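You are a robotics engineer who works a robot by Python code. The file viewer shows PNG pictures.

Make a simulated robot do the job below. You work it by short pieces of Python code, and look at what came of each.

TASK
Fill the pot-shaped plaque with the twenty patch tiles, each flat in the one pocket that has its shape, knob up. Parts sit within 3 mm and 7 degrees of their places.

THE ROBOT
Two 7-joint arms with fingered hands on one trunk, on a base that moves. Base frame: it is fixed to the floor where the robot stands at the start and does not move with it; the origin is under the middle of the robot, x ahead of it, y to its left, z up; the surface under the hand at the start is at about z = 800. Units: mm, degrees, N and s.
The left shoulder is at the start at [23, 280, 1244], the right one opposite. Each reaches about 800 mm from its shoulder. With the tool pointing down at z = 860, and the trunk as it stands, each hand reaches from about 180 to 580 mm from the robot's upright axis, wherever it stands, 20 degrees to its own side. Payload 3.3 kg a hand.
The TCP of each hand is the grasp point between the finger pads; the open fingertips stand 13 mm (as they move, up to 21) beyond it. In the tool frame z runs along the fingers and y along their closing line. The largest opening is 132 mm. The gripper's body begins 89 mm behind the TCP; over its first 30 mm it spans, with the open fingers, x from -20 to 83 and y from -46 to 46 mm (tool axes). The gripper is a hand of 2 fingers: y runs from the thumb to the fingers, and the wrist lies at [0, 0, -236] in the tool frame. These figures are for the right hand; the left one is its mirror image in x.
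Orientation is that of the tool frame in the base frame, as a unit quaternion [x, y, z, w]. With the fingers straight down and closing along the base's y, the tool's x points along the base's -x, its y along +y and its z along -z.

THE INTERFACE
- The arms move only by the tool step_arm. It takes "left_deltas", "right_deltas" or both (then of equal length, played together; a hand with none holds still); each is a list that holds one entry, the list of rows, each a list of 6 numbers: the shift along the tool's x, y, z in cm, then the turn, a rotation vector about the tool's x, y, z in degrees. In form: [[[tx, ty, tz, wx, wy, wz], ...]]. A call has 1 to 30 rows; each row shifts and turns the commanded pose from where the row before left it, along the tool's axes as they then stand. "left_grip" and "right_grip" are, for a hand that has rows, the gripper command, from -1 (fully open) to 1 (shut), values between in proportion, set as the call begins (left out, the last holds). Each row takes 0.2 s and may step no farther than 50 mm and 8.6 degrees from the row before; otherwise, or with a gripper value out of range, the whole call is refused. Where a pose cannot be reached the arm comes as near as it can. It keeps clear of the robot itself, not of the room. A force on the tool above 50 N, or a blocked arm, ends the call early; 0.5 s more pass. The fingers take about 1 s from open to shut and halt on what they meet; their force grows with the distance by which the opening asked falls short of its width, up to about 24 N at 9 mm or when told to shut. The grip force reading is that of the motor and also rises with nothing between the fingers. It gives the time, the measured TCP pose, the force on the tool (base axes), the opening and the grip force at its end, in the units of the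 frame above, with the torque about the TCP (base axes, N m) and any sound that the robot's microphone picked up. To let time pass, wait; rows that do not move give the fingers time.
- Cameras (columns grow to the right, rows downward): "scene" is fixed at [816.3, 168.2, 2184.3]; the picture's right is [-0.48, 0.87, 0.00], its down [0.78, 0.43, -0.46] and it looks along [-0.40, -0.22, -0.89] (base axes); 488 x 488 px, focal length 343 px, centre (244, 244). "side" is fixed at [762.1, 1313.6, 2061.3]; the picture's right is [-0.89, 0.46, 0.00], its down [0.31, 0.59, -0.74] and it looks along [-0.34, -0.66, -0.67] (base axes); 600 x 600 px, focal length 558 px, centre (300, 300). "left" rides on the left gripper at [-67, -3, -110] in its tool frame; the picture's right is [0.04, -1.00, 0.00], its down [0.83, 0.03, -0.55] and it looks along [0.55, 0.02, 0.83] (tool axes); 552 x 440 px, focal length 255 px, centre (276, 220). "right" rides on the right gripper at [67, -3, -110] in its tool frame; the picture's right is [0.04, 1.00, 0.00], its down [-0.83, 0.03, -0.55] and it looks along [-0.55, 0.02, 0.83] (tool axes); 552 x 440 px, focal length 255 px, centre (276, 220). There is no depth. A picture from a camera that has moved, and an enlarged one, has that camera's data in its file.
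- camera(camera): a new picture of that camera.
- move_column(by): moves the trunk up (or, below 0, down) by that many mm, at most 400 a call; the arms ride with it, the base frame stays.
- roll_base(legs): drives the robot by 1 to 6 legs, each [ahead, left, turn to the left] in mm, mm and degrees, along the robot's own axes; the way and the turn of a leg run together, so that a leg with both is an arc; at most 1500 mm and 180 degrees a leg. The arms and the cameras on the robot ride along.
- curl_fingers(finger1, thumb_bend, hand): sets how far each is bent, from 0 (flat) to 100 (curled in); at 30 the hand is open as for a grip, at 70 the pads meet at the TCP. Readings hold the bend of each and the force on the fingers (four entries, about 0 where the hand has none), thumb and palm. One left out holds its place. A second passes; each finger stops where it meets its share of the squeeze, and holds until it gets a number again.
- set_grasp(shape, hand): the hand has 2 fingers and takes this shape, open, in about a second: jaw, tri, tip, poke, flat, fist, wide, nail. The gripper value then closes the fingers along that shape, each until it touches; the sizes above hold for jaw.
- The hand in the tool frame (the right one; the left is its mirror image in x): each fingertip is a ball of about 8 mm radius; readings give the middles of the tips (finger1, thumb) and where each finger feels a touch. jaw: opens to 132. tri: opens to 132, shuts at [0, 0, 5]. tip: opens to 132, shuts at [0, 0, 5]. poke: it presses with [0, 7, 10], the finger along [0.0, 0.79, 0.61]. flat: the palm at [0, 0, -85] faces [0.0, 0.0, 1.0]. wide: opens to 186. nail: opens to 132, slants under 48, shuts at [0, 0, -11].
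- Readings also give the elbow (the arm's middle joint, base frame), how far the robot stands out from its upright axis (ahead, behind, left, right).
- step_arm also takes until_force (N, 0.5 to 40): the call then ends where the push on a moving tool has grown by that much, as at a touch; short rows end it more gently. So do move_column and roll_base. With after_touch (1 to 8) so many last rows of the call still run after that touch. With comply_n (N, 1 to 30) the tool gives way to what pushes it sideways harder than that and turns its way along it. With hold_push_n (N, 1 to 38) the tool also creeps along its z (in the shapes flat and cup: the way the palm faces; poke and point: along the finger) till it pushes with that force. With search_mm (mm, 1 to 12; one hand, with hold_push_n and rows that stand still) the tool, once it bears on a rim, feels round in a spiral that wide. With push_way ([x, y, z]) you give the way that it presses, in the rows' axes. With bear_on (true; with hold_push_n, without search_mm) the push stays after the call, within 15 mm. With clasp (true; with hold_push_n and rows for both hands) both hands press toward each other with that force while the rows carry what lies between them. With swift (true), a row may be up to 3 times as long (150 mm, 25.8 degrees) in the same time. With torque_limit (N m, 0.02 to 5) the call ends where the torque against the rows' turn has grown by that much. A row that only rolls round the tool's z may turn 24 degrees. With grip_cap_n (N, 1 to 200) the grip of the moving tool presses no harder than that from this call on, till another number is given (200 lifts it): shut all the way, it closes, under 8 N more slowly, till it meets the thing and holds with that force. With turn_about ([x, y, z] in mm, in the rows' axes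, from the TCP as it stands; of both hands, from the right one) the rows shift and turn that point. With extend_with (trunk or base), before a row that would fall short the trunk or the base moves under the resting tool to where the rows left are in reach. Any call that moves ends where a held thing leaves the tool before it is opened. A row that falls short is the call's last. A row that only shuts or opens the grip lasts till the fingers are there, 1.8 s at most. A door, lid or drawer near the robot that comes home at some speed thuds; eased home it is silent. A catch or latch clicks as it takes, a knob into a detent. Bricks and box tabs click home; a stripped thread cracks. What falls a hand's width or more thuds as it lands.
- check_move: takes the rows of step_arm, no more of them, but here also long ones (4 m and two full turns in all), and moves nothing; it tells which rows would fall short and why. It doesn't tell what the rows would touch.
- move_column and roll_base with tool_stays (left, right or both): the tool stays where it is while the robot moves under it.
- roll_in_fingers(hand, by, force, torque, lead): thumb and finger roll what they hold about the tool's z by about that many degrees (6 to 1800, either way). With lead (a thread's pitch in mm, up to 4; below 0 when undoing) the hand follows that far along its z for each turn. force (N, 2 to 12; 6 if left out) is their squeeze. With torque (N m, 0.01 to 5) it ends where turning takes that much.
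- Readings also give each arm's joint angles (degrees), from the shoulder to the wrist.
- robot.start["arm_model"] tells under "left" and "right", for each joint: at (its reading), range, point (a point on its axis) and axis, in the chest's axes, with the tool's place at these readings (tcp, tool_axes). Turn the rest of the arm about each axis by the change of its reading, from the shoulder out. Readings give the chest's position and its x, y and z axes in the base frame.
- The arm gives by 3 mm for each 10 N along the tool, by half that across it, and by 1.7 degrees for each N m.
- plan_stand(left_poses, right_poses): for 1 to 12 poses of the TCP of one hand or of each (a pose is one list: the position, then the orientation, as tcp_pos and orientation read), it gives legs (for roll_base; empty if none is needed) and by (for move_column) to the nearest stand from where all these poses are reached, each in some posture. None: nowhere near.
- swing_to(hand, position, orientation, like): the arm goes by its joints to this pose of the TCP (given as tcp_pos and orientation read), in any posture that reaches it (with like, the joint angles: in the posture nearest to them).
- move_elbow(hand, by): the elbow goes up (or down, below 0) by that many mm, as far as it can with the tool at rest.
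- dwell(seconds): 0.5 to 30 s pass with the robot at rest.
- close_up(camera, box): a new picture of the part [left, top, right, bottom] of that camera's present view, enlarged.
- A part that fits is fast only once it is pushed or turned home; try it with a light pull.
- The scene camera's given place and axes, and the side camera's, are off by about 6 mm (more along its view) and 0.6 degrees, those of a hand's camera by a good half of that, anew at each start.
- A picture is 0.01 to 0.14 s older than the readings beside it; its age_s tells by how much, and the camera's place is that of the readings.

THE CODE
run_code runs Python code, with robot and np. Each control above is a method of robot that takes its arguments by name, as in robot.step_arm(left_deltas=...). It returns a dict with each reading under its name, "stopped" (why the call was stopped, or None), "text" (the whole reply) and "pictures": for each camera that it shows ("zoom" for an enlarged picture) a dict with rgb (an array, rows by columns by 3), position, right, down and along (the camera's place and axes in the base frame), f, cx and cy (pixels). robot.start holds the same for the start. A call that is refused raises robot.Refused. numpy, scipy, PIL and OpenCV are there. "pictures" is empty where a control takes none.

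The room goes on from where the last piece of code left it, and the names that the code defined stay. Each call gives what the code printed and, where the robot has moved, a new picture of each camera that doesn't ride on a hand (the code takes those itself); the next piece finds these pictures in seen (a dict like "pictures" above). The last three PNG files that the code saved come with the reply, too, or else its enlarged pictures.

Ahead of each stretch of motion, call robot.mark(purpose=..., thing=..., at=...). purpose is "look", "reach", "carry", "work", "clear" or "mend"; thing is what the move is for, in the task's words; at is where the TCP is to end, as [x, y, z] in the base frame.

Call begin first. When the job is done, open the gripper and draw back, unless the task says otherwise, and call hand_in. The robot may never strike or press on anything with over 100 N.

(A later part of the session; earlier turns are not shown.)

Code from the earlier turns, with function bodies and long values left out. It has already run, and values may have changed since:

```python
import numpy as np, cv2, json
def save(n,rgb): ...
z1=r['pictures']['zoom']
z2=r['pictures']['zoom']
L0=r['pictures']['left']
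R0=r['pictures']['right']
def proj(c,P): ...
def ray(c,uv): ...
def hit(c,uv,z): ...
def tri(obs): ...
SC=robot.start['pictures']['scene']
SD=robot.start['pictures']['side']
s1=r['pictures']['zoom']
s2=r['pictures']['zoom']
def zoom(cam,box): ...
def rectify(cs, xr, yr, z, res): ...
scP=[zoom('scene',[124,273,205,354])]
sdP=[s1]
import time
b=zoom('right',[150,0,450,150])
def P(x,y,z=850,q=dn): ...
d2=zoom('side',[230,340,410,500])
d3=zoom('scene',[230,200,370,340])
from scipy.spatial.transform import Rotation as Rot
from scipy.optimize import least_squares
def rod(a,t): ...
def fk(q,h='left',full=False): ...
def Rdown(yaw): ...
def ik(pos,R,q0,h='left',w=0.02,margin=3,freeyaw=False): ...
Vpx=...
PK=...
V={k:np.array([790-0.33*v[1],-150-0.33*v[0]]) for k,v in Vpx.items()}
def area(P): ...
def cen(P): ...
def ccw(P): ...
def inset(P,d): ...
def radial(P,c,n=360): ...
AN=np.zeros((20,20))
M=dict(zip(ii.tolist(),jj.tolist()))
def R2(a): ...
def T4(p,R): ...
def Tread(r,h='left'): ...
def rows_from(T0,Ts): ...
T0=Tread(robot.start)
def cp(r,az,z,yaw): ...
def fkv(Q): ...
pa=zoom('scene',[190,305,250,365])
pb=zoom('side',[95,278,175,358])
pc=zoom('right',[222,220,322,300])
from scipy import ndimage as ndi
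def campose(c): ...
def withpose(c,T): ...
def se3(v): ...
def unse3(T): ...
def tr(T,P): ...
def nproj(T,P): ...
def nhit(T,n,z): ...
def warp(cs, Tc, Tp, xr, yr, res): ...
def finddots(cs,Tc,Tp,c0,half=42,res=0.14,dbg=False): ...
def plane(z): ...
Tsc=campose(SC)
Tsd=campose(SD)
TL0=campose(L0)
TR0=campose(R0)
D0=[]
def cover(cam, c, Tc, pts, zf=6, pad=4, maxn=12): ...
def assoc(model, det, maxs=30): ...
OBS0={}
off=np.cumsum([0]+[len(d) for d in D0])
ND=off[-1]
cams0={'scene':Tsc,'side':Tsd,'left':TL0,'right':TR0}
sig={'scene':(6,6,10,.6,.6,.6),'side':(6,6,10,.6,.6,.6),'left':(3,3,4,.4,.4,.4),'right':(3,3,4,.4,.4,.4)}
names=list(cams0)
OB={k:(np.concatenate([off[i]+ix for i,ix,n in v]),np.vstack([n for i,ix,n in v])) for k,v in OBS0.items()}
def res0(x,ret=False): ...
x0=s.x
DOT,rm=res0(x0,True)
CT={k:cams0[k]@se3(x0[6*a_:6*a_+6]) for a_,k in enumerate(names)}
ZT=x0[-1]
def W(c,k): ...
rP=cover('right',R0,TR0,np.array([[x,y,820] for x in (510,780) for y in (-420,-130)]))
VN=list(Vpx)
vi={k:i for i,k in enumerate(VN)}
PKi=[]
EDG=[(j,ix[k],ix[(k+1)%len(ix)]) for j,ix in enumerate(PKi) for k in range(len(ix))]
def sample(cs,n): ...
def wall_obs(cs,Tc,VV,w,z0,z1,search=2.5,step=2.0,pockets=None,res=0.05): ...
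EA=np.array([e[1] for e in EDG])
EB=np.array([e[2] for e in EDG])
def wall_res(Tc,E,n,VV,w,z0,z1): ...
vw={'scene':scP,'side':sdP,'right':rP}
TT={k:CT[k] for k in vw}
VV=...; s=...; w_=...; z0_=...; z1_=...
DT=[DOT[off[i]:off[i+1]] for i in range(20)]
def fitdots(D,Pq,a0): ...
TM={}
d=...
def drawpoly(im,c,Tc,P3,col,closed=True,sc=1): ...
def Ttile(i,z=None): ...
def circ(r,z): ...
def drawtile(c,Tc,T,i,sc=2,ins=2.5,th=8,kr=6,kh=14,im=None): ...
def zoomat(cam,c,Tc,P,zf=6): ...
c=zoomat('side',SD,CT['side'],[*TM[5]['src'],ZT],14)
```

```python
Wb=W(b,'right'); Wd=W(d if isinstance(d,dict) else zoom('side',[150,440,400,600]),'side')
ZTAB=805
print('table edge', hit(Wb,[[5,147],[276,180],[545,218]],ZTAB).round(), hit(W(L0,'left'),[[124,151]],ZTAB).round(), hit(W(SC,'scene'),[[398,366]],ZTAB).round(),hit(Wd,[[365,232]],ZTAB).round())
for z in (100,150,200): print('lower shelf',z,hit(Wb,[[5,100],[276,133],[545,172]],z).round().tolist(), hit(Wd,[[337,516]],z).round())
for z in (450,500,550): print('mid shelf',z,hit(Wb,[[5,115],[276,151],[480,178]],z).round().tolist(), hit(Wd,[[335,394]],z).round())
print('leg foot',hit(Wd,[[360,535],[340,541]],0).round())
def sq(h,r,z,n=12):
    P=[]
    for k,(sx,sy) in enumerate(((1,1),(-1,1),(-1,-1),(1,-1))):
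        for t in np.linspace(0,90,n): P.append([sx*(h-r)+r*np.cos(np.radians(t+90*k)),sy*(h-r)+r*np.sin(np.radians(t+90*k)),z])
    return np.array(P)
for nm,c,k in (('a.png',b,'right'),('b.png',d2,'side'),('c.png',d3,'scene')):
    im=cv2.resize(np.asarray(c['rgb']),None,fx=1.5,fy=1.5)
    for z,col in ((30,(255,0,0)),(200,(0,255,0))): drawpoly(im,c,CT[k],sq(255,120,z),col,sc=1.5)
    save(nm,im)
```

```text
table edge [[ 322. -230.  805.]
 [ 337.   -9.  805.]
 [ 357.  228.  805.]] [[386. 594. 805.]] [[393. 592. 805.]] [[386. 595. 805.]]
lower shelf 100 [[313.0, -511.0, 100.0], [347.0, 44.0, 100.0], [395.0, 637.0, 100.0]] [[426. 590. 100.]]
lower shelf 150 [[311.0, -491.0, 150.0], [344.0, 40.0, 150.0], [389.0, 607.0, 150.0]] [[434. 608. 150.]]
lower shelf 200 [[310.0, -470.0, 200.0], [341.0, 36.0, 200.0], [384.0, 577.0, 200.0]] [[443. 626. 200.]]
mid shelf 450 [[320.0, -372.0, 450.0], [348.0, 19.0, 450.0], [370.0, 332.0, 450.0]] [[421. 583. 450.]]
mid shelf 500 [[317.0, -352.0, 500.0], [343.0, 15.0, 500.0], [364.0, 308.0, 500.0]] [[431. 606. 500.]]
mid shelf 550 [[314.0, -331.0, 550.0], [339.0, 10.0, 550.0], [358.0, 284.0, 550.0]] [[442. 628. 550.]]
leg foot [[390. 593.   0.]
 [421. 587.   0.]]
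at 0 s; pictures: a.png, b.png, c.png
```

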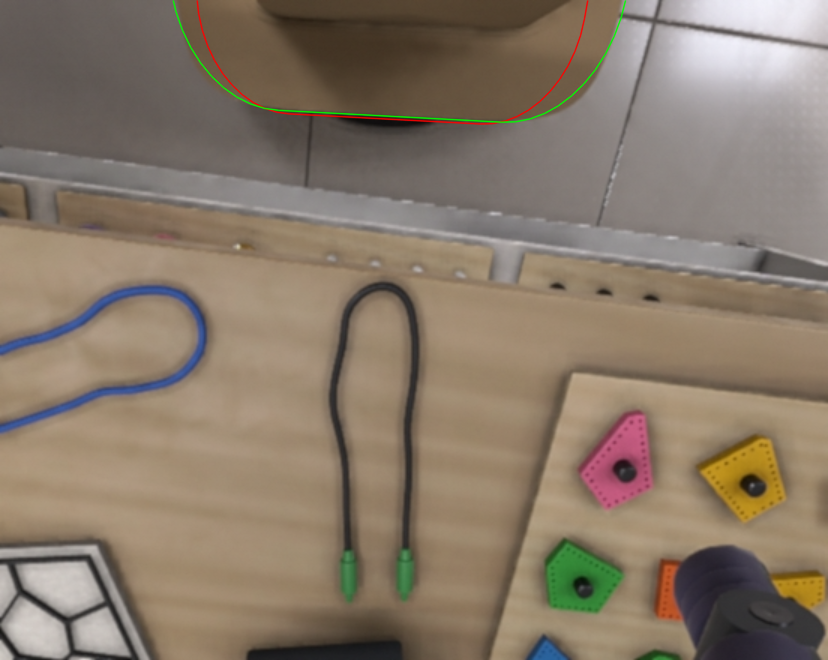

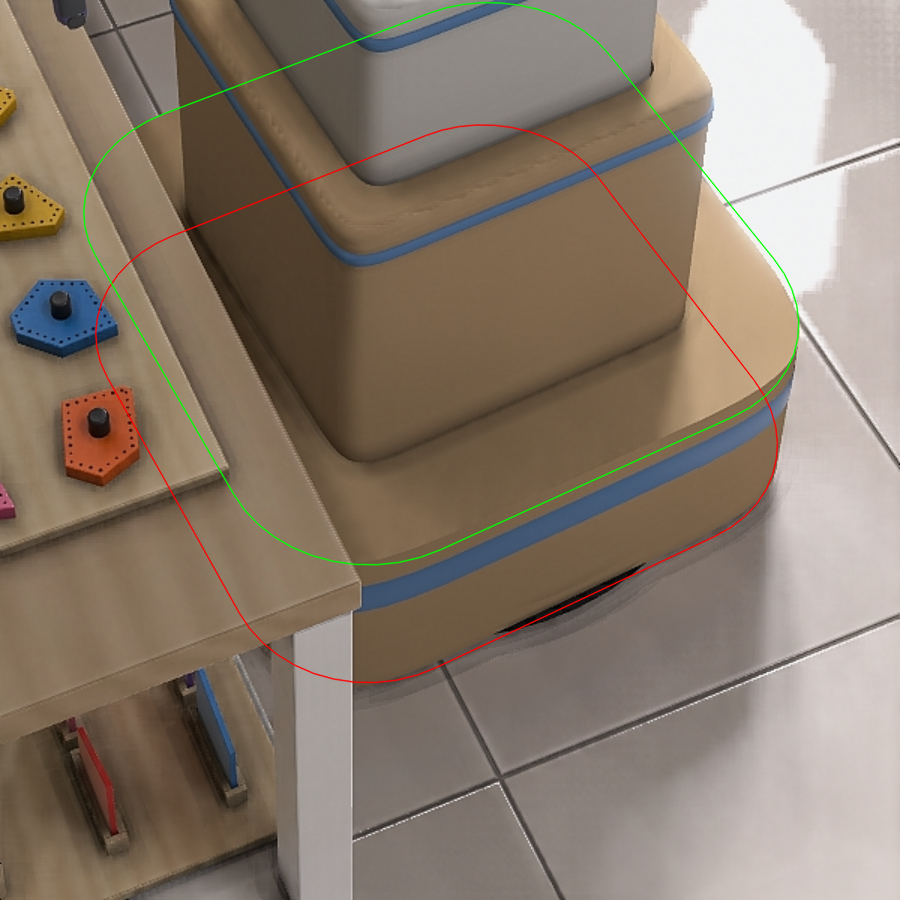

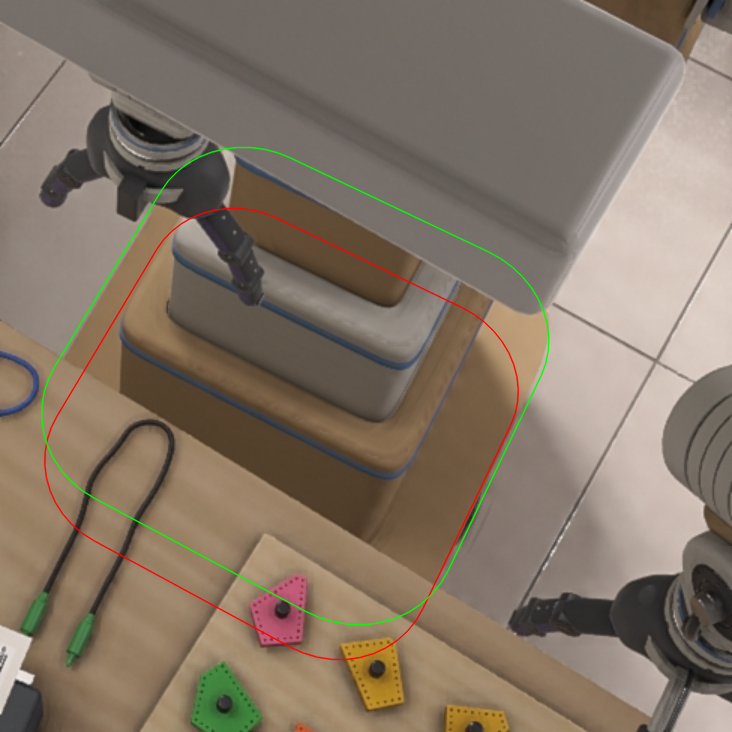

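```python
TH=-4.57; nT=np.array([np.cos(np.radians(TH)),np.sin(np.radians(TH))]); tT=np.array([-nT[1],nT[0]])
def extent(h): ph=np.radians((h-TH)%90); return 135*(np.cos(ph)+np.sin(ph))+120
def stand(h,lat,mg=28): return nT*(338-extent(h)-mg)+tT*lat
def raz(p,bxy,h):
    d=R2(-h)@(np.array(p)-bxy)-[23,280]; return np.hypot(*d),np.degrees(np.arctan2(d[1],d[0]))
for h in (-55,-65,-75,-85,-94.5):
  for lat in range(-220,121,40):
    bxy=stand(h,lat); ok=[]
    for i in range(20):
        g=True
        for p in (TM[i]['src'],TM[i]['c']):
            r_,a_=raz(p,bxy,h); g&=(235<r_<525)and(-20<a_<(118 if r_<430 else 124 if r_<480 else 135))
        if g: ok.append(i)
    print(h,lat,bxy.round(),(bxy+R2(h)@[23,280]).round(),len(ok),ok)
```

```text
-55 -220 [ -18. -219.] [225. -78.] 7 [4, 8, 14, 16, 17, 18, 19]
-55 -180 [ -14. -179.] [228. -38.] 6 [4, 8, 14, 16, 17, 18]
-55 -140 [ -11. -140.] [231.   2.] 8 [3, 4, 8, 14, 15, 16, 17, 18]
-55 -100 [  -8. -100.] [235.  42.] 7 [3, 6, 8, 14, 15, 16, 18]
-55 -60 [ -5. -60.] [238.  82.] 5 [2, 3, 8, 14, 16]
-55 -20 [ -2. -20.] [241. 122.] 4 [1, 8, 14, 16]
-55 20 [ 2. 20.] [244. 162.] 2 [1, 14]
-55 60 [ 5. 60.] [247. 202.] 0 []
-55 100 [  8. 100.] [250. 241.] 0 []
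-65 -220 [ -12. -220.] [ 252. -122.] 4 [4, 8, 12, 14]
-65 -180 [  -8. -180.] [255. -82.] 8 [3, 4, 7, 8, 12, 14, 16, 19]
-65 -140 [  -5. -140.] [258. -43.] 7 [3, 4, 7, 8, 12, 14, 19]
-65 -100 [  -2. -100.] [261.  -3.] 9 [3, 4, 6, 7, 8, 12, 14, 15, 18]
-65 -60 [  1. -60.] [265.  37.] 6 [2, 3, 6, 8, 14, 18]
-65 -20 [  4. -20.] [268.  77.] 6 [1, 2, 3, 6, 8, 14]
-65 20 [ 8. 19.] [271. 117.] 5 [1, 2, 3, 8, 14]
-65 60 [11. 59.] [274. 157.] 3 [1, 8, 14]
-65 100 [14. 99.] [277. 197.] 2 [1, 14]
-75 -220 [  -0. -221.] [ 276. -170.] 4 [4, 8, 9, 12]
-75 -180 [   3. -181.] [ 280. -131.] 3 [4, 8, 9]
-75 -140 [   6. -141.] [283. -91.] 6 [3, 4, 7, 8, 9, 14]
-75 -100 [  10. -101.] [286. -51.] 6 [3, 4, 7, 8, 11, 14]
-75 -60 [ 13. -61.] [289. -11.] 7 [2, 3, 4, 6, 7, 8, 14]
-75 -20 [ 16. -21.] [292.  29.] 8 [1, 2, 3, 4, 6, 7, 8, 14]
-75 20 [19. 19.] [296.  69.] 7 [1, 2, 3, 5, 6, 8, 14]
-75 60 [22. 58.] [299. 109.] 5 [1, 2, 3, 6, 8]
-75 100 [25. 98.] [302. 149.] 4 [1, 2, 3, 8]
-85 -220 [  17. -222.] [ 298. -221.] 1 [4]
-85 -180 [  20. -182.] [ 301. -181.] 1 [4]
-85 -140 [  23. -142.] [ 304. -141.] 2 [3, 4]
-85 -100 [  26. -102.] [ 307. -101.] 2 [3, 4]
-85 -60 [ 30. -63.] [310. -61.] 4 [2, 3, 4, 9]
-85 -20 [ 33. -23.] [314. -21.] 4 [2, 3, 4, 9]
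-85 20 [36. 17.] [317.  19.] 5 [1, 2, 3, 4, 8]
-85 60 [39. 57.] [320.  59.] 5 [1, 2, 3, 4, 8]
-85 100 [42. 97.] [323.  98.] 5 [0, 1, 2, 3, 8]
-94.5 -220 [  37. -224.] [ 314. -269.] 0 []
-94.5 -180 [  40. -184.] [ 318. -229.] 0 []
-94.5 -140 [  44. -144.] [ 321. -189.] 0 []
-94.5 -100 [  47. -104.] [ 324. -149.] 0 []
-94.5 -60 [ 50. -64.] [ 327. -109.] 1 [3]
-94.5 -20 [ 53. -24.] [330. -69.] 0 []
-94.5 20 [56. 16.] [334. -29.] 2 [2, 4]
-94.5 60 [59. 55.] [337.  11.] 2 [4, 9]
-94.5 100 [63. 95.] [340.  50.] 2 [3, 4]
at 0 s; pictures: none, as the robot has not moved
```

```python
import re
ZG=839.
def Tb(bxy,h): return T4([bxy[0],bxy[1],0],Rot.from_euler('z',h,degrees=True).as_matrix())
def carry_z(p):
    # height needed over the printer (x 560..715, y -110..25), smooth
    dx=max(560-p[0],0,p[0]-715); dy=max(-110-p[1],0,p[1]-25); d=np.hypot(dx,dy)
    return 872+55*np.clip(1-(d-40)/110,0,1)
def arcpath(p0,p1,sh,n=8,rmin=400):
    d0=np.array(p0)-sh; d1=np.array(p1)-sh; a0=np.arctan2(d0[1],d0[0]); a1=np.arctan2(d1[1],d1[0]); r0=np.hypot(*d0); r1=np.hypot(*d1); out=[]
    for s_ in np.linspace(0,1,n+1):
        r=r0+(r1-r0)*s_; r=r+(rmin-r)*np.sin(np.pi*s_)**2*0.9; a=a0+(a1-a0)*s_; out.append(sh+r*np.array([np.cos(a),np.sin(a)]))
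    return np.array(out)
def emul(i,h,lat,dz=0,mg=28):
    bxy=stand(h,lat,mg); sh=bxy+R2(h)@[23,280]; B=np.linalg.inv(Tb(bxy,h))
    def P(p,z,ex=0):
        d=np.array(p)-sh; p=p+d/np.hypot(*d)*ex; T=B@T4([p[0],p[1],z-dz],Rdown(np.degrees(np.arctan2(d[1],d[0]))+30)); return T
    A=arcpath(TM[i]['c'],TM[i]['src'],sh,6)
    Ts=[P(A[0],875),P(A[0],ZG,6),P(A[0],875)]+[P(p,carry_z(p)) for p in A[1:]]+[P(A[-1],ZG,6)]+[P(p,carry_z(p)) for p in A[::-1]]+[P(A[0],ZG,6)]
    r=robot.check_move(left_deltas=[rows_from(T0,Ts)]); tx=r['text'].split('\n')[0]
    m=re.search(r'row ([\d, ]+) \(',tx)
    return ([int(x) for x in m.group(1).split(',')] if m else []),tx
t=time.time(); FE={}
for h,lat in ((-55,-140),(-65,-140),(-65,-100),(-65,-60),(-75,-60),(-75,-20),(-75,20)):
    s_=''
    for i in range(20):
        bxy=stand(h,lat)
        if max(raz(TM[i]['src'],bxy,h)[0],raz(TM[i]['c'],bxy,h)[0])>535: continue
        f_,tx=emul(i,h,lat); FE[h,lat,i]=(f_,tx); s_+=f' {i}'+(f'{f_}' if f_ else '*')
    print(h,lat,s_,round(time.time()-t))
```

```text
-55 -140  3* 4[2, 3, 18] 8[7, 8, 9, 10, 11, 12, 13, 14] 14[7, 8, 9, 10, 11, 12, 13, 14] 15[6, 7, 8, 9, 10, 11, 12, 13, 14, 15] 16[6, 7, 8, 9, 10, 11, 12, 13, 14, 15] 17[1, 2, 3, 6, 7, 8, 9, 10, 11, 12, 13, 14, 15, 17, 18] 18[6, 7, 8, 9, 10, 11, 12, 13, 14] 7
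-65 -140  3[6, 7, 8, 9, 10, 11, 12, 13, 14] 4[7, 8, 9, 10, 11, 12, 13, 14] 7[6, 7, 8, 9, 10, 11, 12, 13, 14, 15] 8[5, 6, 7, 8, 9, 10, 11, 12, 13, 14, 15] 12[5, 6, 7, 8, 9, 10, 11, 12, 13, 14, 15, 16] 14[5, 6, 7, 8, 9, 10, 11, 12, 13, 14, 15] 16[5, 6, 7, 8, 9, 10, 11, 12, 13, 14, 15, 16] 17[5, 6, 7, 8, 9, 10, 11, 12, 13, 14, 15] 18[6, 7, 8, 9, 10, 11, 12, 13, 14, 15] 19[6, 7, 8, 9, 10, 11, 12, 13, 14, 15] 15
-65 -100  2[5, 6, 7, 8, 9, 10, 11, 12, 13, 14, 15] 3[7, 8, 9, 10, 11, 12, 13, 14] 4[7, 8, 9, 10, 11, 12, 13] 6[6, 7, 8, 9, 10, 11, 12, 13, 14, 15] 7[1, 2, 3, 6, 7, 8, 9, 10, 11, 12, 13, 14, 15, 17, 18] 8[6, 7, 8, 9, 10, 11, 12, 13, 14, 15] 12[2, 5, 6, 7, 8, 9, 10, 11, 12, 13, 14, 15, 18] 14[6, 7, 8, 9, 10, 11, 12, 13, 14, 15] 15[5, 6, 7, 8, 9, 10, 11, 12, 13, 14, 15] 16[5, 6, 7, 8, 9, 10, 11, 12, 13, 14, 15] 17[5, 6, 7, 8, 9, 10, 11, 12, 13, 14, 15] 18[6, 7, 8, 9, 10, 11, 12, 13, 14, 15] 19[1, 2, 3, 6, 7, 8, 9, 10, 11, 12, 13, 14, 15, 17, 18] 26
-65 -60  2[6, 7, 8, 9, 10, 11, 12, 13, 14, 15] 3[7, 8, 9, 10, 11, 12, 13, 14] 4[1, 2, 3, 8, 9, 10, 16, 17, 18] 6[6, 7, 8, 9, 10, 11, 12, 13, 14, 15] 8[6, 7, 8, 9, 10, 11, 12, 13, 14, 15] 14[7, 8, 9, 10, 11, 12, 13, 14] 15[6, 7, 8, 9, 10, 11, 12, 13, 14, 15] 16[5, 6, 7, 8, 9, 10, 11, 12, 13, 14, 15] 17[1, 2, 3, 6, 7, 8, 9, 10, 11, 12, 13, 14, 15, 18] 18[6, 7, 8, 9, 10, 11, 12, 13, 14, 15] 35
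-75 -60  2[5, 6, 7, 8, 9, 10, 11, 12, 13, 14, 15, 16] 3[6, 7, 8, 9, 10, 11, 12, 13, 14, 15] 4[6, 7, 8, 9, 10, 11, 12, 13, 14] 6[5, 6, 7, 8, 9, 10, 11, 12, 13, 14, 15, 16] 7[5, 6, 7, 8, 9, 10, 11, 12, 13, 14, 15] 8[4, 5, 6, 7, 8, 9, 10, 11, 12, 13, 14, 15, 16] 10[2, 5, 6, 7, 8, 9, 10, 11, 12, 13, 14, 15, 16, 18] 12[5, 6, 7, 8, 9, 10, 11, 12, 13, 14, 15, 16] 14[5, 6, 7, 8, 9, 10, 11, 12, 13, 14, 15, 16] 15[5, 6, 7, 8, 9, 10, 11, 12, 13, 14, 15, 16] 16[5, 6, 7, 8, 9, 10, 11, 12, 13, 14, 15, 16] 17[5, 6, 7, 8, 9, 10, 11, 12, 13, 14, 15, 16] 18[5, 6, 7, 8, 9, 10, 11, 12, 13, 14, 15] 19[5, 6, 7, 8, 9, 10, 11, 12, 13, 14, 15] 48
-75 -20  1[5, 6, 7, 8, 9, 10, 11, 12, 13, 14, 15] 2[5, 6, 7, 8, 9, 10, 11, 12, 13, 14, 15, 16] 3[6, 7, 8, 9, 10, 11, 12, 13, 14] 4[6, 7, 8, 9, 10, 11, 12, 13, 14] 6[5, 6, 7, 8, 9, 10, 11, 12, 13, 14, 15] 7[2, 5, 6, 7, 8, 9, 10, 11, 12, 13, 14, 15, 18] 8[5, 6, 7, 8, 9, 10, 11, 12, 13, 14, 15, 16] 12[5, 6, 7, 8, 9, 10, 11, 12, 13, 14, 15, 16] 14[5, 6, 7, 8, 9, 10, 11, 12, 13, 14, 15] 15[5, 6, 7, 8, 9, 10, 11, 12, 13, 14, 15, 16] 16[5, 6, 7, 8, 9, 10, 11, 12, 13, 14, 15, 16] 17[5, 6, 7, 8, 9, 10, 11, 12, 13, 14, 15, 16] 18[5, 6, 7, 8, 9, 10, 11, 12, 13, 14, 15] 19[1, 2, 3, 5, 6, 7, 8, 9, 10, 11, 12, 13, 14, 15, 17, 18] 60
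-75 20  1[5, 6, 7, 8, 9, 10, 11, 12, 13, 14, 15] 2[5, 6, 7, 8, 9, 10, 11, 12, 13, 14, 15] 3[6, 7, 8, 9, 10, 11, 12, 13, 14] 4[1, 2, 3, 7, 8, 9, 10, 11, 12, 13, 14, 17, 18] 5[5, 6, 7, 8, 9, 10, 11, 12, 13, 14, 15] 6[5, 6, 7, 8, 9, 10, 11, 12, 13, 14, 15] 8[5, 6, 7, 8, 9, 10, 11, 12, 13, 14, 15] 12[1, 2, 3, 5, 6, 7, 8, 9, 10, 11, 12, 13, 14, 15, 16, 17, 18] 14[6, 7, 8, 9, 10, 11, 12, 13, 14] 15[5, 6, 7, 8, 9, 10, 11, 12, 13, 14, 15] 16[5, 6, 7, 8, 9, 10, 11, 12, 13, 14, 15, 16] 17[1, 2, 3, 5, 6, 7, 8, 9, 10, 11, 12, 13, 14, 15, 18] 18[6, 7, 8, 9, 10, 11, 12, 13, 14, 15] 71
at 0 s; pictures: scene, side
```

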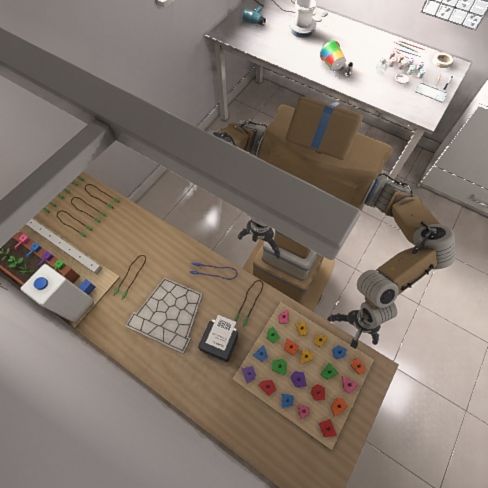

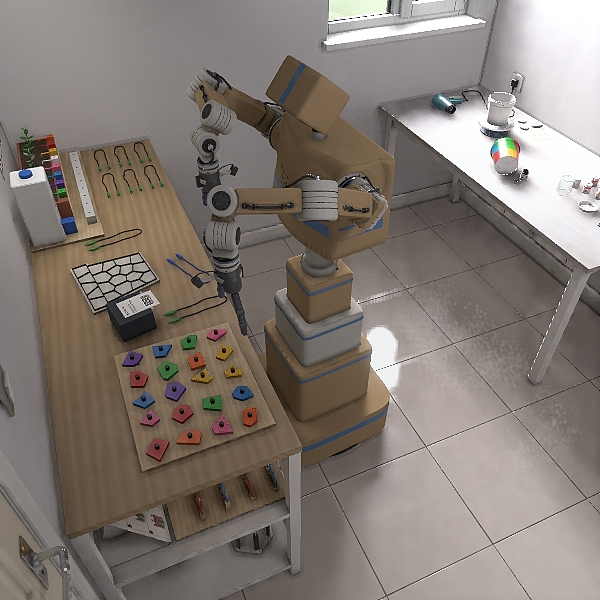

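```python
T0R=Tread(robot.start,'right')
def Rtool(yaw,tilt=0):
    # yaw: direction (deg) of the tool's -x when upright; tilt>0 leans the fingers towards that direction
    return Rot.from_euler('z',yaw,degrees=True).as_matrix()@Rot.from_euler('y',-tilt,degrees=True).as_matrix()@np.diag([-1.,1,-1])
def Rlean(yaw,az,tilt):
    return Rot.from_rotvec(-tilt*np.array([-np.sin(np.radians(az)),np.cos(np.radians(az)),0]),degrees=True).as_matrix()@Rdown(yaw)
def short(r):
    tx=r['text'].split('\n')[0]; m=re.search(r'row ([\d, ]+) \(',tx)
    return ([int(x) for x in m.group(1).split(',')] if m else []),tx
import io,contextlib
AZ=list(range(0,141,10))
for tilt in (0,15):
 for z in (780,840,880,920):
  s_=f'tilt {tilt} z {z}: '
  for r_ in (330,400,460,500,520):
    rr_=r_+236*np.sin(np.radians(tilt))
    Ts=[T4([23+rr_*np.cos(np.radians(a_)),-280-rr_*np.sin(np.radians(a_)),z],Rlean(-a_,-a_,tilt)) for a_ in AZ]
    Ts=Ts+Ts[::-1][1:]
    f_,tx=short(robot.check_move(right_deltas=[rows_from(T0R,Ts)])); AA=AZ+AZ[::-1][1:]
    s_+=f' r{r_}:'+(','.join(str(AA[k-1]//10) for k in f_) if f_ else 'ok')
  print(s_)
save('a.png',np.zeros((8,8,3)))
```

```text
tilt 0 z 780:  r330:13,14,13 r400:14,13 r460:ok r500:0,1,2,2,1,0 r520:0,1,2,3,4,5,6,7,8,9,10,11,12,13,14,13,12,11,10,9,8,7,6,5,4,3,2,1,0
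tilt 0 z 840:  r330:14,13 r400:14,13 r460:14 r500:11 r520:0,1,2,3,10,11,12,13,14,13,12,11,10,9,3,2,1,0
tilt 0 z 880:  r330:14,13 r400:14 r460:14 r500:ok r520:1,3,12,13,14,13,12,4,2,1,0
tilt 0 z 920:  r330:5,6,7,8,9,10,11,12,13,14,13,12,11,10,9,8,7,6,5 r400:6,7,8,9,10,11,12,13,14,13,12,11,10,9,8,7,6 r460:7,8,9,10,11,12,13,14,13,12,11,10,9,8,7 r500:ok r520:3,6,7,7,6,5,4
tilt 15 z 780:  r330:13,14,13 r400:ok r460:ok r500:ok r520:0,1,2,3,4,5,6,7,8,9,10,11,12,13,14,13,12,11,10,9,8,7,6,5,4,3,2,1,0
tilt 15 z 840:  r330:14,13 r400:14,13 r460:14 r500:ok r520:14
tilt 15 z 880:  r330:14,13 r400:14,13 r460:14 r500:7,6,5,4,3,2,1,0 r520:ok
tilt 15 z 920:  r330:14 r400:14,0 r460:14 r500:14 r520:ok
at 0 s; pictures: scene, side, a.png
```

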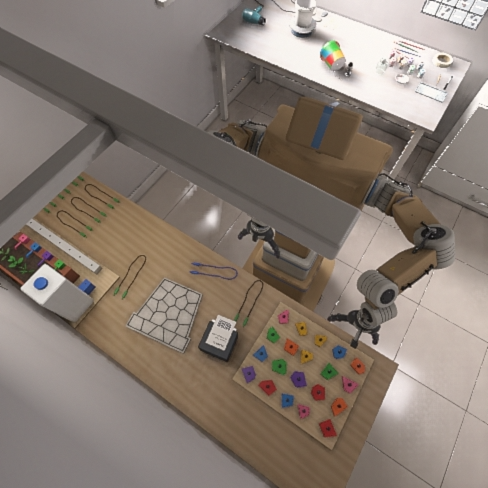

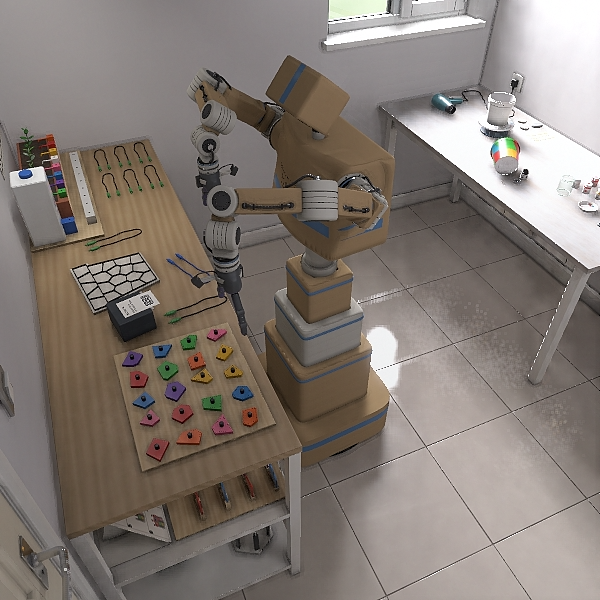

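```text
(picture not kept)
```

```python
PS=np.arange(0,360,5.); TAU=np.arange(0,31,2.)
def mintilt(i,bxy,h,side,rmax=488,azmax=120):
    sh=bxy+R2(h)@[23,280*side]; best=None
    for tau in TAU:
        ok=np.ones(len(PS),bool); sc=np.full(len(PS),1e9)
        for p,dl in ((TM[i]['src'],0),(TM[i]['c'],TM[i]['rot'])):
            u=np.stack([np.cos(np.radians(PS+dl)),np.sin(np.radians(PS+dl))],1); w=p-236*np.sin(np.radians(tau))*u-sh
            r_=np.hypot(*w.T); a_=side*((np.degrees(np.arctan2(w[:,1],w[:,0]))-h+180)%360-180)
            drop=236*(1-np.cos(np.radians(tau))); rm=np.sqrt(rmax**2+190**2-(190+drop)**2)
            outw=tau*(u*w).sum(1)/r_
            sc=np.minimum(sc,np.minimum.reduce([rm-r_,r_-240,(azmax-a_)*6,(a_+15)*6,(outw+10)*6]))
        if sc.max()>=0: return tau,PS[sc.argmax()]
    return 99,0
for side in (1,-1):
  print('left' if side==1 else 'right')
  for h in ((-55,-65,-75,-85) if side==1 else (45,55,65,75)):
    for sy in (-120,-80,-40,0,40,80,120):
        lat=sy-(R2(h)@[23,280*side])[1]; bxy=stand(h,lat); sh=bxy+R2(h)@[23,280*side]
        print('%4d %5d %s'%(h,lat,sh.round()),' '.join('%2d'%mintilt(i,bxy,h,side)[0] for i in range(20)))
```

```text
left
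 -55  -261 [ 222. -119.] 99 99 99 24 10 99 99 22  6 18 99 99  8 28  0 99 99  0  0  4
 -55  -221 [225. -79.] 99 99 99 16  6 99 99 14  0 22 99 99 10 99  0 99  6  0  0  8
 -55  -181 [228. -39.] 99 99 99 10  2 99 22 12  0 28 99 99 14 99  0 18  0  4  0 14
 -55  -141 [231.   0.] 99 99 99  6 10 99 14 18  0 99 99 99 16 99  0  8  0 10  0 22
 -55  -101 [234.  40.] 99 99 99  2 16 22  8 24  0 99 99 99 22 99  0  6  0 99  6 99
 -55   -61 [238.  80.] 99 18 99  2 24 20 14 99  4 99 99 99 28 99  0 14  2 99 18 99
 -55   -21 [241. 120.] 99 14 99 10 99 26 20 99 10 99 99 99 99 99  0 99  8 99 99 99
 -65  -217 [ 252. -120.] 99 99 99 16  4 99 99 16  0 12 99 99  2 20  0 99 99 20  8  0
 -65  -177 [255. -80.] 99 99 99 10  0 99 26  8  0 14 99 99  4 24  0 99 99 14  4  2
 -65  -137 [258. -40.] 99 99 22  4  0 99 16  6  0 20 99 99  6 99  0 99 99  8  0  8
 -65   -97 [262.  -0.] 99 99 10  0  4 26  8 10  0 26 28 99 10 99  0 99 14  6  0 20
 -65   -57 [265.  40.] 99 14  4  0 10 16  2 16  0 99 26 99 14 99  0 99 10 10  2 99
 -65   -17 [268.  80.] 26  8  4  0 18 12  8 24  0 99 30 99 20 99  0 99  4 99 20 99
 -65    22 [271. 119.] 22  2  8  6 28 20 14 99  4 99 99 99 26 99  0 99  4 99 99 99
 -75  -170 [ 280. -121.] 99 99 99 10  0 99 99 16  0  4 99 99 26 14  0 99 99 99 99 16
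 -75  -130 [284. -81.] 99 99 24  4  0 99 99  6  0  8 99 99 18 16  0 99 99 99 24 10
 -75   -90 [287. -41.] 99 99 10  0  0 99 16  0  0 12 99 99 12 22  0 99 99 99 18  6
 -75   -50 [290.  -1.] 99 16  4  0  0 30  6  4  0 18 99 99  6 30  0 99 99 24 10 99
 -75   -10 [293.  39.] 28  8  0  0  6 18  0 10  0 28 30 99  8 99  0 99 99 18  6 99
 -75    29 [296.  79.] 18  2  0  0 14 14  2 18  0 99 22 99 12 99  2 99 99 99 99 99
 -75    69 [299. 118.] 12  0  2  2 24 16  8 26  0 99 30 99 20 99  4 99 99 99 99 99
 -85  -121 [ 306. -122.] 99 99 99 10  0 99 99 99 22  6 99 99 99 99 99 99 99 99 99 99
 -85   -81 [309. -82.] 99 99 22  2  0 99 99 99 14  2 99 99 99 28 99 99 99 99 99 26
 -85   -41 [312. -43.] 99 30 10  0  0 99 99 22  6  6 99 99 99 20  4 99 99 99 99 99
 -85    -1 [315.  -3.] 99 18  2  0  0 99 99 14  0 12 99 99 26 24  0 99 99 99 26 99
 -85    38 [318.  37.] 99  8  0  0  2 99 99  8  0 26 99 99 18 99  4 99 99 99 99 99
 -85    78 [322.  77.] 24  0  0  0 10 99 99 12  0 99 99 99 10 99  8 99 99 99 99 99
 -85   118 [325. 117.] 12  0  0  0 18 99 99 20  0 99 99 99 18 99 10 99 99 99 99 99
right
  45    61 [ 219. -120.] 99 99 99 24 12 99 99 22  6 20 99 99 10 28  0 99 99  2  0  4
  45   101 [222. -80.] 99 99 99 18  6 99 99 14  0 24 99 99 12 99  0 99 10  0  0  8
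  45   141 [225. -40.] 99 99 99 12  4 99 24 12  0 28 99 99 14 99  0 99  2  6  0 14
  45   181 [228.  -1.] 99 99 99  6 10 99 14 18  0 99 99 99 18 99  0 99  0 10  0 22
  45   221 [232.  39.] 99 99 99  2 16 24  8 24  0 99 99 99 22 99  0 99  0 99  6 99
  45   261 [235.  79.] 99 20 99  4 26 20 14 99  4 99 99 99 28 99  0 99  2 99 18 99
  45   301 [238. 119.] 99 18 99 10 99 28 20 99 10 99 99 99 99 99  0 99 10 99 99 99
  55    21 [ 249. -120.] 99 99 99 18  4 99 99 16  0 12 99 99  2 20  0 99 14  0  0  0
  55    61 [253. -81.] 99 99 99 10  0 99 26  8  0 16 99 99  4 24  0 99  4  0  0  2
  55   101 [256. -41.] 99 99 99  4  0 99 18  6  0 20 99 99  6 99  0 16  0  0  0  8
  55   141 [259.  -1.] 99 99 12  0  4 28  8 12  0 26 30 99 10 99  0  6  0  4  0 22
  55   181 [262.  39.] 99 14  6  0 12 18  2 18  0 99 26 99 14 99  0  2  0 10  2 99
  55   221 [265.  79.] 28  8  4  0 20 14  8 24  0 99 99 99 20 99  0  8  0 99 18 99
  55   261 [269. 119.] 22  2 10  6 30 20 14 99  4 99 99 99 26 99  0 16  4 99 99 99
  65   -22 [ 278. -121.] 99 99 99 10  0 99 99 12  0  4 99 99  0 12  0 99 12  0  0  0
  65    17 [281. -81.] 99 99 99  4  0 99 22  4  0  8 99 99  0 18  0 24  2  0  0  0
  65    57 [284. -41.] 99 99 12  0  0 99 12  0  0 14 22 99  0 24  0 12  0  0  0  6
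  65    97 [288.  -2.] 99 16  4  0  0 22  4  6  0 18 16 99  4 99  0  2  0  0  0 99
  65   137 [291.  38.] 28  8  0  0  6 12  0 10  0 26 16 99  8 99  0  0  0  6 99 99
  65   177 [294.  78.] 20  2  0  2 14  8  2 18  0 99 24 99 12 99  2  4  0 99 99 99
  65   217 [297. 118.] 14  0  4  8 26 14 10 26  0 99 99 99 20 99  4 12  0 99 99 99
  75   -69 [ 304. -122.] 99 99 99  6  0 99 28  8  0  0 99 99  0  6  0 99 10  0  0  0
  75   -29 [307. -83.] 99 99 14  0  0 99 18  0  0  2 30 99  0 12  0 99  0  0  4  0
  75    10 [310. -43.] 99 20  6  4  6 28  8  0  0  8 18  6  0 16  0 99  0  0 12 99
  75    50 [313.  -3.] 99 10  0 10 14 18  0  0  0 12  8 12  0 24  2 10  0  0 20 99
  75    90 [316.  37.] 22  4  0 18 22  8  0  6  0 99 10 99  2 99  8 12  6  8 99 99
  75   130 [319.  77.] 14  6  0 26 99  2  6 14  0 99 16 99  8 99 99 99 14 16 99 99
  75   170 [323. 117.]  6 12  0 99 99  8 99 24  4 99 24 99 99 99 99 99 99 99 99 99
at 0 s; pictures: none, as the robot has not moved
```

```python
def razR(p,bxy,h):
    d=R2(-h)@(np.array(p)-bxy)-[23,-280]; return np.hypot(*d),-np.degrees(np.arctan2(d[1],d[0]))
LAT=np.arange(-200,400,5)
for h in (65,70,75):
    print('heading',h)
    for i in range(20):
        o=[]
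        for p in (TM[i]['src'],TM[i]['c']):
            ra=np.array([razR(p,stand(h,l),h) for l in LAT]); k=(ra[:,0]>235)&(ra[:,0]<490)&(ra[:,1]>-15)&(ra[:,1]<123); o.append(k)
        f_=lambda k:(int(LAT[k].min()),int(LAT[k].max())) if k.any() else None
        print(' ',i,'pick',f_(o[0]),'place',f_(o[1]),'both',f_(o[0]&o[1]))
```

```text
heading 65
  0 pick (285, 395) place (-200, 135) both None
  1 pick (185, 395) place (-200, 275) both (185, 275)
  2 pick (120, 395) place (-200, 200) both (120, 200)
  3 pick (40, 395) place (-200, 210) both (40, 210)
  4 pick (-40, 395) place (-200, 110) both (-40, 110)
  5 pick (195, 395) place (-200, 135) both None
  6 pick (110, 395) place (-200, 170) both (110, 170)
  7 pick (30, 395) place (-200, 65) both (30, 65)
  8 pick (-50, 395) place (-200, 235) both (-50, 235)
  9 pick (-135, 395) place (-200, -70) both (-135, -70)
  10 pick (135, 395) place (-200, -10) both None
  11 pick (55, 395) place (-200, -15) both None
  12 pick (-45, 320) place (-200, 75) both (-45, 75)
  13 pick (-110, 395) place (-200, -185) both None
  14 pick (-190, 395) place (-200, 255) both (-190, 180)
  15 pick (105, 385) place (-200, 160) both (105, 160)
  16 pick (20, 295) place (-200, 225) both (20, 225)
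  17 pick (-60, 215) place (-200, 110) both (-60, 110)
  18 pick (-145, 130) place (-200, 155) both (-145, 130)
  19 pick (-200, 50) place (-200, 55) both (-200, 50)
heading 70
  0 pick (245, 395) place (-200, 140) both None
  1 pick (145, 395) place (-200, 225) both (145, 225)
  2 pick (80, 395) place (-200, 195) both (80, 195)
  3 pick (0, 395) place (-200, 110) both (0, 110)
  4 pick (-85, 395) place (-200, 95) both (-85, 95)
  5 pick (160, 395) place (-200, 130) both None
  6 pick (80, 395) place (-200, 160) both (80, 160)
  7 pick (-5, 395) place (-200, 65) both (-5, 65)
  8 pick (-85, 395) place (-200, 225) both (-85, 225)
  9 pick (-170, 395) place (-200, -50) both (-170, -50)
  10 pick (105, 395) place (-200, 5) both None
  11 pick (25, 360) place (-200, -15) both None
  12 pick (-75, 260) place (-200, 80) both (-75, 80)
  13 pick (-140, 200) place (-200, -140) both (-140, -140)
  14 pick (-200, 395) place (-200, 155) both (-200, 115)
  15 pick (75, 350) place (-200, 150) both (75, 150)
  16 pick (-5, 265) place (-200, 180) both (-5, 180)
  17 pick (-90, 180) place (-200, 105) both (-90, 105)
  18 pick (-170, 100) place (-200, 60) both (-170, 60)
  19 pick (-200, 15) place (-200, 45) both (-200, 15)
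heading 75
  0 pick (205, 395) place (-200, 140) both None
  1 pick (105, 395) place (-200, 135) both (105, 135)
  2 pick (40, 395) place (-200, 190) both (40, 190)
  3 pick (-40, 395) place (-200, 20) both (-40, 20)
  4 pick (-120, 395) place (-200, 10) both (-120, 10)
  5 pick (125, 395) place (-200, 125) both (125, 125)
  6 pick (45, 395) place (-200, 140) both (45, 140)
  7 pick (-40, 395) place (-200, 60) both (-40, 60)
  8 pick (-120, 395) place (-200, 180) both (-120, 180)
  9 pick (-200, 395) place (-200, -45) both (-200, -45)
  10 pick (75, 395) place (-200, 10) both None
  11 pick (-5, 315) place (-200, -20) both None
  12 pick (-105, 215) place (-200, 80) both (-105, 80)
  13 pick (-170, 150) place (-200, -125) both (-170, -125)
  14 pick (-200, 380) place (-200, 70) both (-200, 70)
  15 pick (50, 320) place (-200, 60) both (50, 60)
  16 pick (-35, 230) place (-200, 90) both (-35, 90)
  17 pick (-115, 150) place (-200, 90) both (-115, 90)
  18 pick (-200, 65) place (-200, -30) both (-200, -30)
  19 pick (-200, -15) place (-200, 40) both (-200, -15)
at 0 s; pictures: none, as the robot has not moved
```

```python
HD=70
def wrap(a): return (a+180)%360-180
def Rl(yaw,lean):
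    # lean: 2D vector (deg) towards which the fingers lean
    return Rot.from_rotvec([lean[1],-lean[0],0],degrees=True).as_matrix()@Rdown(yaw)
def yawlean(R):
    z=R[:,2]; t=np.degrees(np.arctan2(np.hypot(z[0],z[1]),-z[2])); lean=t*z[:2]/(np.hypot(z[0],z[1])+1e-12)
    Ru=Rot.from_rotvec([lean[1],-lean[0],0],degrees=True).as_matrix().T@R
    return np.degrees(np.arctan2(-Ru[1,0],-Ru[0,0])),lean
def uv_(a): return np.array([np.cos(np.radians(a)),np.sin(np.radians(a))])
def sstep(x): x=np.clip(x,0,1); return x*x*(3-2*x)
def resample(Ts,vmax=46,wmax=8.2,ramp=2.5,nmax=30):
    P=np.array([T[:3,3] for T in Ts]); Rr=Rot.from_matrix(np.array([T[:3,:3] for T in Ts]))
    dl=np.linalg.norm(np.diff(P,axis=0),axis=1); da=np.degrees((Rr[:-1].inv()*Rr[1:]).magnitude())
    u=np.r_[0,np.cumsum(np.maximum(dl/vmax,da/wmax)+1e-9)]; U=u[-1]
    if U+ramp>nmax: ramp=max(nmax-U-.01,0.01)
    n=int(np.ceil(U+ramp)) if U>ramp else max(2,int(np.ceil(2*np.sqrt(U*ramp))))
    rp=min(max(n-U,0.01),n/2); t=np.linspace(0,n,2001); v=np.minimum(np.minimum(t,n-t)/rp,1); s=np.r_[0,np.cumsum((v[1:]+v[:-1])/2)]; s=s/s[-1]*U
    ss=np.interp(np.arange(1,n+1),t,s)
    from scipy.spatial.transform import Slerp
    Rs=Slerp(u,Rr)(np.clip(ss,0,U)).as_matrix()
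    return [T4([np.interp(x,u,P[:,k]) for k in range(3)],R) for x,R in zip(ss,Rs)]
def travel(Ta,Tb_,dyaw,sh,zlow,zprn,lean_mid=0,rmid=0,up=14,down=10,N=300):
    # flowing path: straight up, an arc about the shoulder at a safe height, straight down
    pa_,pb_=Ta[:3,3],Tb_[:3,3]; ya,la=yawlean(Ta[:3,:3]); yb,lb=yawlean(Tb_[:3,:3]); dy=dyaw+wrap(yb-ya-dyaw)
    d0=pa_[:2]-sh; d1=pb_[:2]-sh; a0=np.arctan2(d0[1],d0[0]); a1=np.arctan2(d1[1],d1[0]); r0=np.hypot(*d0); r1=np.hypot(*d1)
    s=np.linspace(0,1,N); r=r0+(r1-r0)*s; r=r+max(0,rmid-(r0+r1)/2)*np.sin(np.pi*s)**2; a=a0+(a1-a0)*s
    XY=sh+r[:,None]*np.c_[np.cos(a),np.sin(a)]; L=np.r_[0,np.cumsum(np.linalg.norm(np.diff(XY,axis=0),axis=1))]
    dpr=np.hypot(np.maximum.reduce([560-XY[:,0],0*s,XY[:,0]-718]),np.maximum.reduce([-110-XY[:,1],0*s,XY[:,1]-26]))
    z=zlow+(zprn-zlow)*sstep(1-(dpr-42)/130)
    # quarter-ellipse blends at both ends
    za=pa_[2]+up; zb=pb_[2]+down
    def bl(x,w): x=np.clip(x/w,0,1); return np.sqrt(1-(1-x)**2)
    wa=np.clip(abs(z[0]-za)*1.0,10,70); wb=np.clip(abs(z[-1]-zb)*1.0,10,70)
    z=z+(za-z)*(1-bl(L,wa))+(zb-z)*(1-bl(L[-1]-L,wb))
    Ts=[Ta]+([T4([pa_[0],pa_[1],za],Ta[:3,:3])] if up>0 else [])
    for k in range(1,N):
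        ln=la+(lb-la)*sstep(s[k])+lean_mid*np.sin(np.pi*s[k])**2*np.array([np.cos(a[k]),np.sin(a[k])])
        Ts.append(T4([XY[k,0],XY[k,1],z[k]],Rl(ya+dy*s[k],ln)))
    if down>0: Ts.append(Tb_)
    return Ts
def shoulder(bxy,h): return bxy+R2(h)@[23,-280]
def grasp_plan(i,sh_pick,sh_place,j7now=None,rmax=488,jmax=125):
    # returns pick yaw, tilt about the closing line, world turn
    best=None
    for tau in (0,2,4,6,8,10,12):
        for sg in ((1,) if tau==0 else (1,-1)):
            for yaw in np.arange(-180,180,3.):
                for dl in (TM[i]['rot'],TM[i]['rot']-360):
                    if abs(dl)>215: continue
                    w0=TM[i]['src']-236*np.sin(np.radians(sg*tau))*uv_(yaw)-sh_pick; w1=TM[i]['c']-236*np.sin(np.radians(sg*tau))*uv_(yaw+dl)-sh_place
                    if max(np.hypot(*w0),np.hypot(*w1))>rmax: continue
                    j0=wrap(np.degrees(np.arctan2(w0[1],w0[0]))+65-yaw); j1=j0+np.degrees(np.arctan2(w1[1],w1[0])-np.arctan2(w0[1],w0[0]))-dl
                    if max(abs(j0),abs(j1))>jmax: continue
                    cost=abs(j1-j0)+0.4*abs(dl)+(0 if j7now is None else abs(j0-j7now))+0.3*max(abs(j0),abs(j1))
                    if best is None or cost<best[0]: best=(cost,yaw,sg*tau,dl,j0,j1)
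        if best: return best[1:]
PLAN=[(0,250,140),(1,140,140),(2,140,140),(5,140,140),(6,140,140),(15,140,140),(16,140,140),(10,140,15),(3,15,15),(4,15,15),(7,15,15),(8,15,15),(12,15,15),(14,15,15),(17,15,15),(11,15,-140),(9,-140,-140),(13,-140,-140),(18,-140,-140),(19,-140,-140)]
def emul2(i,l0,l1,dz,**kw):
    s0=shoulder(stand(HD,l0),HD); s1=shoulder(stand(HD,l1),HD); g=grasp_plan(i,s0,s1)
    if g is None: return None
    yaw,tau,dl,j0,j1=g
    Tp=T4([*(TM[i]['src']+s1-s0),ZG],Rtool(yaw,tau)); Tq=T4([*TM[i]['c'],ZG],Rtool(yaw+dl,tau))
    Ts=travel(Tp,Tq,dl,s1,878,925,**kw); Ts=Ts[::26]+[Tq]; Ts=Ts+Ts[::-1][1:]
    B=T4([0,0,-dz],np.eye(3))@np.linalg.inv(Tb(stand(HD,l1),HD))
    pre=[T4([400,-250,880],Rdown(30))]
    f_,tx=short(robot.check_move(right_deltas=[rows_from(T0R,pre+[B@T for T in Ts])]))
    return np.round(g),f_,tx[tx.find('(row'):][:90] if f_ else ''
for dz in (40,):
    for i,l0,l1 in PLAN: print(dz,i,emul2(i,l0,l1,dz,rmid=380))
```

```text
40 0 (array([ 132.,    2., -133.,  -35.,   35.]), [14], '(row 14: joint 3 at its end (1 is at the shoulder); short by 9.0 mm and 1.0 degrees; anoth')
40 1 (array([ 162.,   -2., -203.,  -62.,   61.]), [], '')
40 2 (array([ 159.,    0., -194.,  -66.,   65.]), [], '')
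40 5 (array([ 69.,   4., -55.,  45.,  10.]), [], '')
40 6 (array([ 69.,   0., -10.,  39., -38.]), [], '')
40 15 (array([ 72.,   0.,   4.,  60., -62.]), [], '')
40 16 (array([ 48.,   0.,  48.,  81., -80.]), [], '')
40 10 (array([ 168.,    2., -177.,  -46.,   48.]), [14], '(row 14: joint 3 at its end (1 is at the shoulder); short by 15.0 mm and 2.0 degrees; anot')
40 3 (array([ 141.,    0., -161.,  -44.,   43.]), [], '')
40 4 (array([ 81.,   0., -54.,   7.,  -7.]), [], '')
40 7 (array([ 135.,    0., -124.,  -24.,   21.]), [], '')
40 8 (array([ 168.,    0., -192.,  -64.,   64.]), [], '')
40 12 (array([ 135.,    0., -106.,  -16.,   14.]), [], '')
40 14 (array([ 51.,   0.,  33.,  53., -54.]), [], '')
40 17 (array([ 33.,   0.,  92.,  98., -97.]), [], '')
40 11 (array([ 33.,   4., 108.,  93., -96.]), [], '')
40 9 (array([114.,   0., -65.,  -3.,   2.]), [], '')
40 13 (array([ 144.,    2., -171.,  -20.,   73.]), [], '')
40 18 (array([ 153.,    0., -134.,  -19.,   18.]), [], '')
40 19 (array([ 150.,    0., -127.,  -19.,   20.]), [], '')
at 0 s; pictures: scene, side
```

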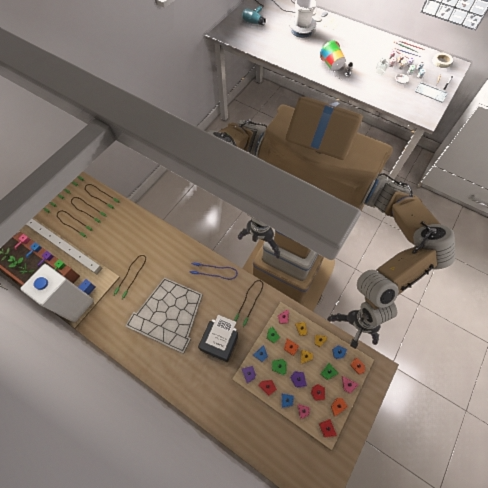

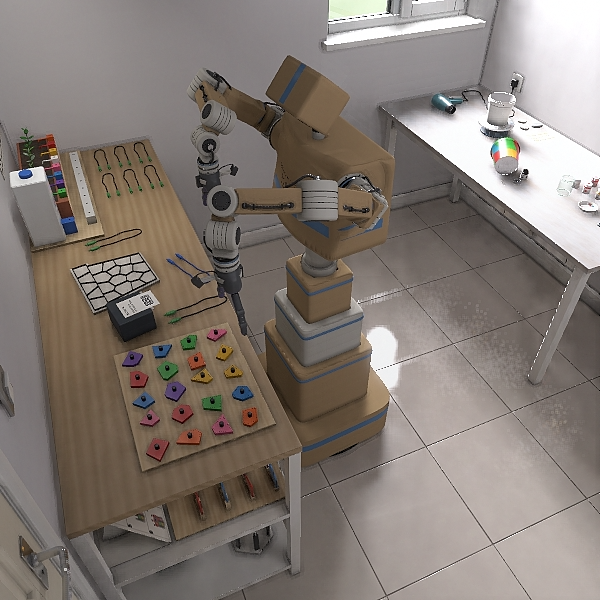

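```python
Xn=np.linalg.inv(T0R)@TR0; print(Xn.round(4))
Xb=np.linalg.inv(T0R)@CT['right']; print(Xb.round(4))
def ballpts(Tc,p,r):
    d=p-Tc[:3,3]; D=np.linalg.norm(d); d/=D; e1=np.cross(d,[1,0,0]); e1/=np.linalg.norm(e1); e2=np.cross(d,e1); t=np.linspace(0,2*np.pi,60)
    return p-d*r*r/D+r*np.sqrt(1-(r/D)**2)*(np.outer(np.cos(t),e1)+np.outer(np.sin(t),e2))
ims=[]
for tp in ([0,74.2,5],[0,-74.4,5]):
    tp=np.array(tp,float); c=zoomat('right',R0,Xn,tp,5); im=np.asarray(c['rgb']).copy()
    drawpoly(im,c,Xn,ballpts(Xn,tp,8),(255,0,0)); drawpoly(im,c,Xb,ballpts(Xb,tp,8),(0,255,0)); ims.append(im)
save('a.png',np.hstack(ims[::-1]))
```

```text
[[ 4.290000e-02 -8.313000e-01 -5.542000e-01  6.822130e+01]
 [ 9.991000e-01  3.510000e-02  2.470000e-02 -2.121300e+00]
 [-1.000000e-03 -5.547000e-01  8.320000e-01 -1.105598e+02]
 [ 0.000000e+00  0.000000e+00  0.000000e+00  1.000000e+00]]
[[ 4.360000e-02 -8.287000e-01 -5.579000e-01  6.729420e+01]
 [ 9.990000e-01  3.750000e-02  2.240000e-02  4.391000e-01]
 [ 2.400000e-03 -5.584000e-01  8.296000e-01 -1.121187e+02]
 [ 0.000000e+00  0.000000e+00  0.000000e+00  1.000000e+00]]
at 0 s; pictures: a.png
```

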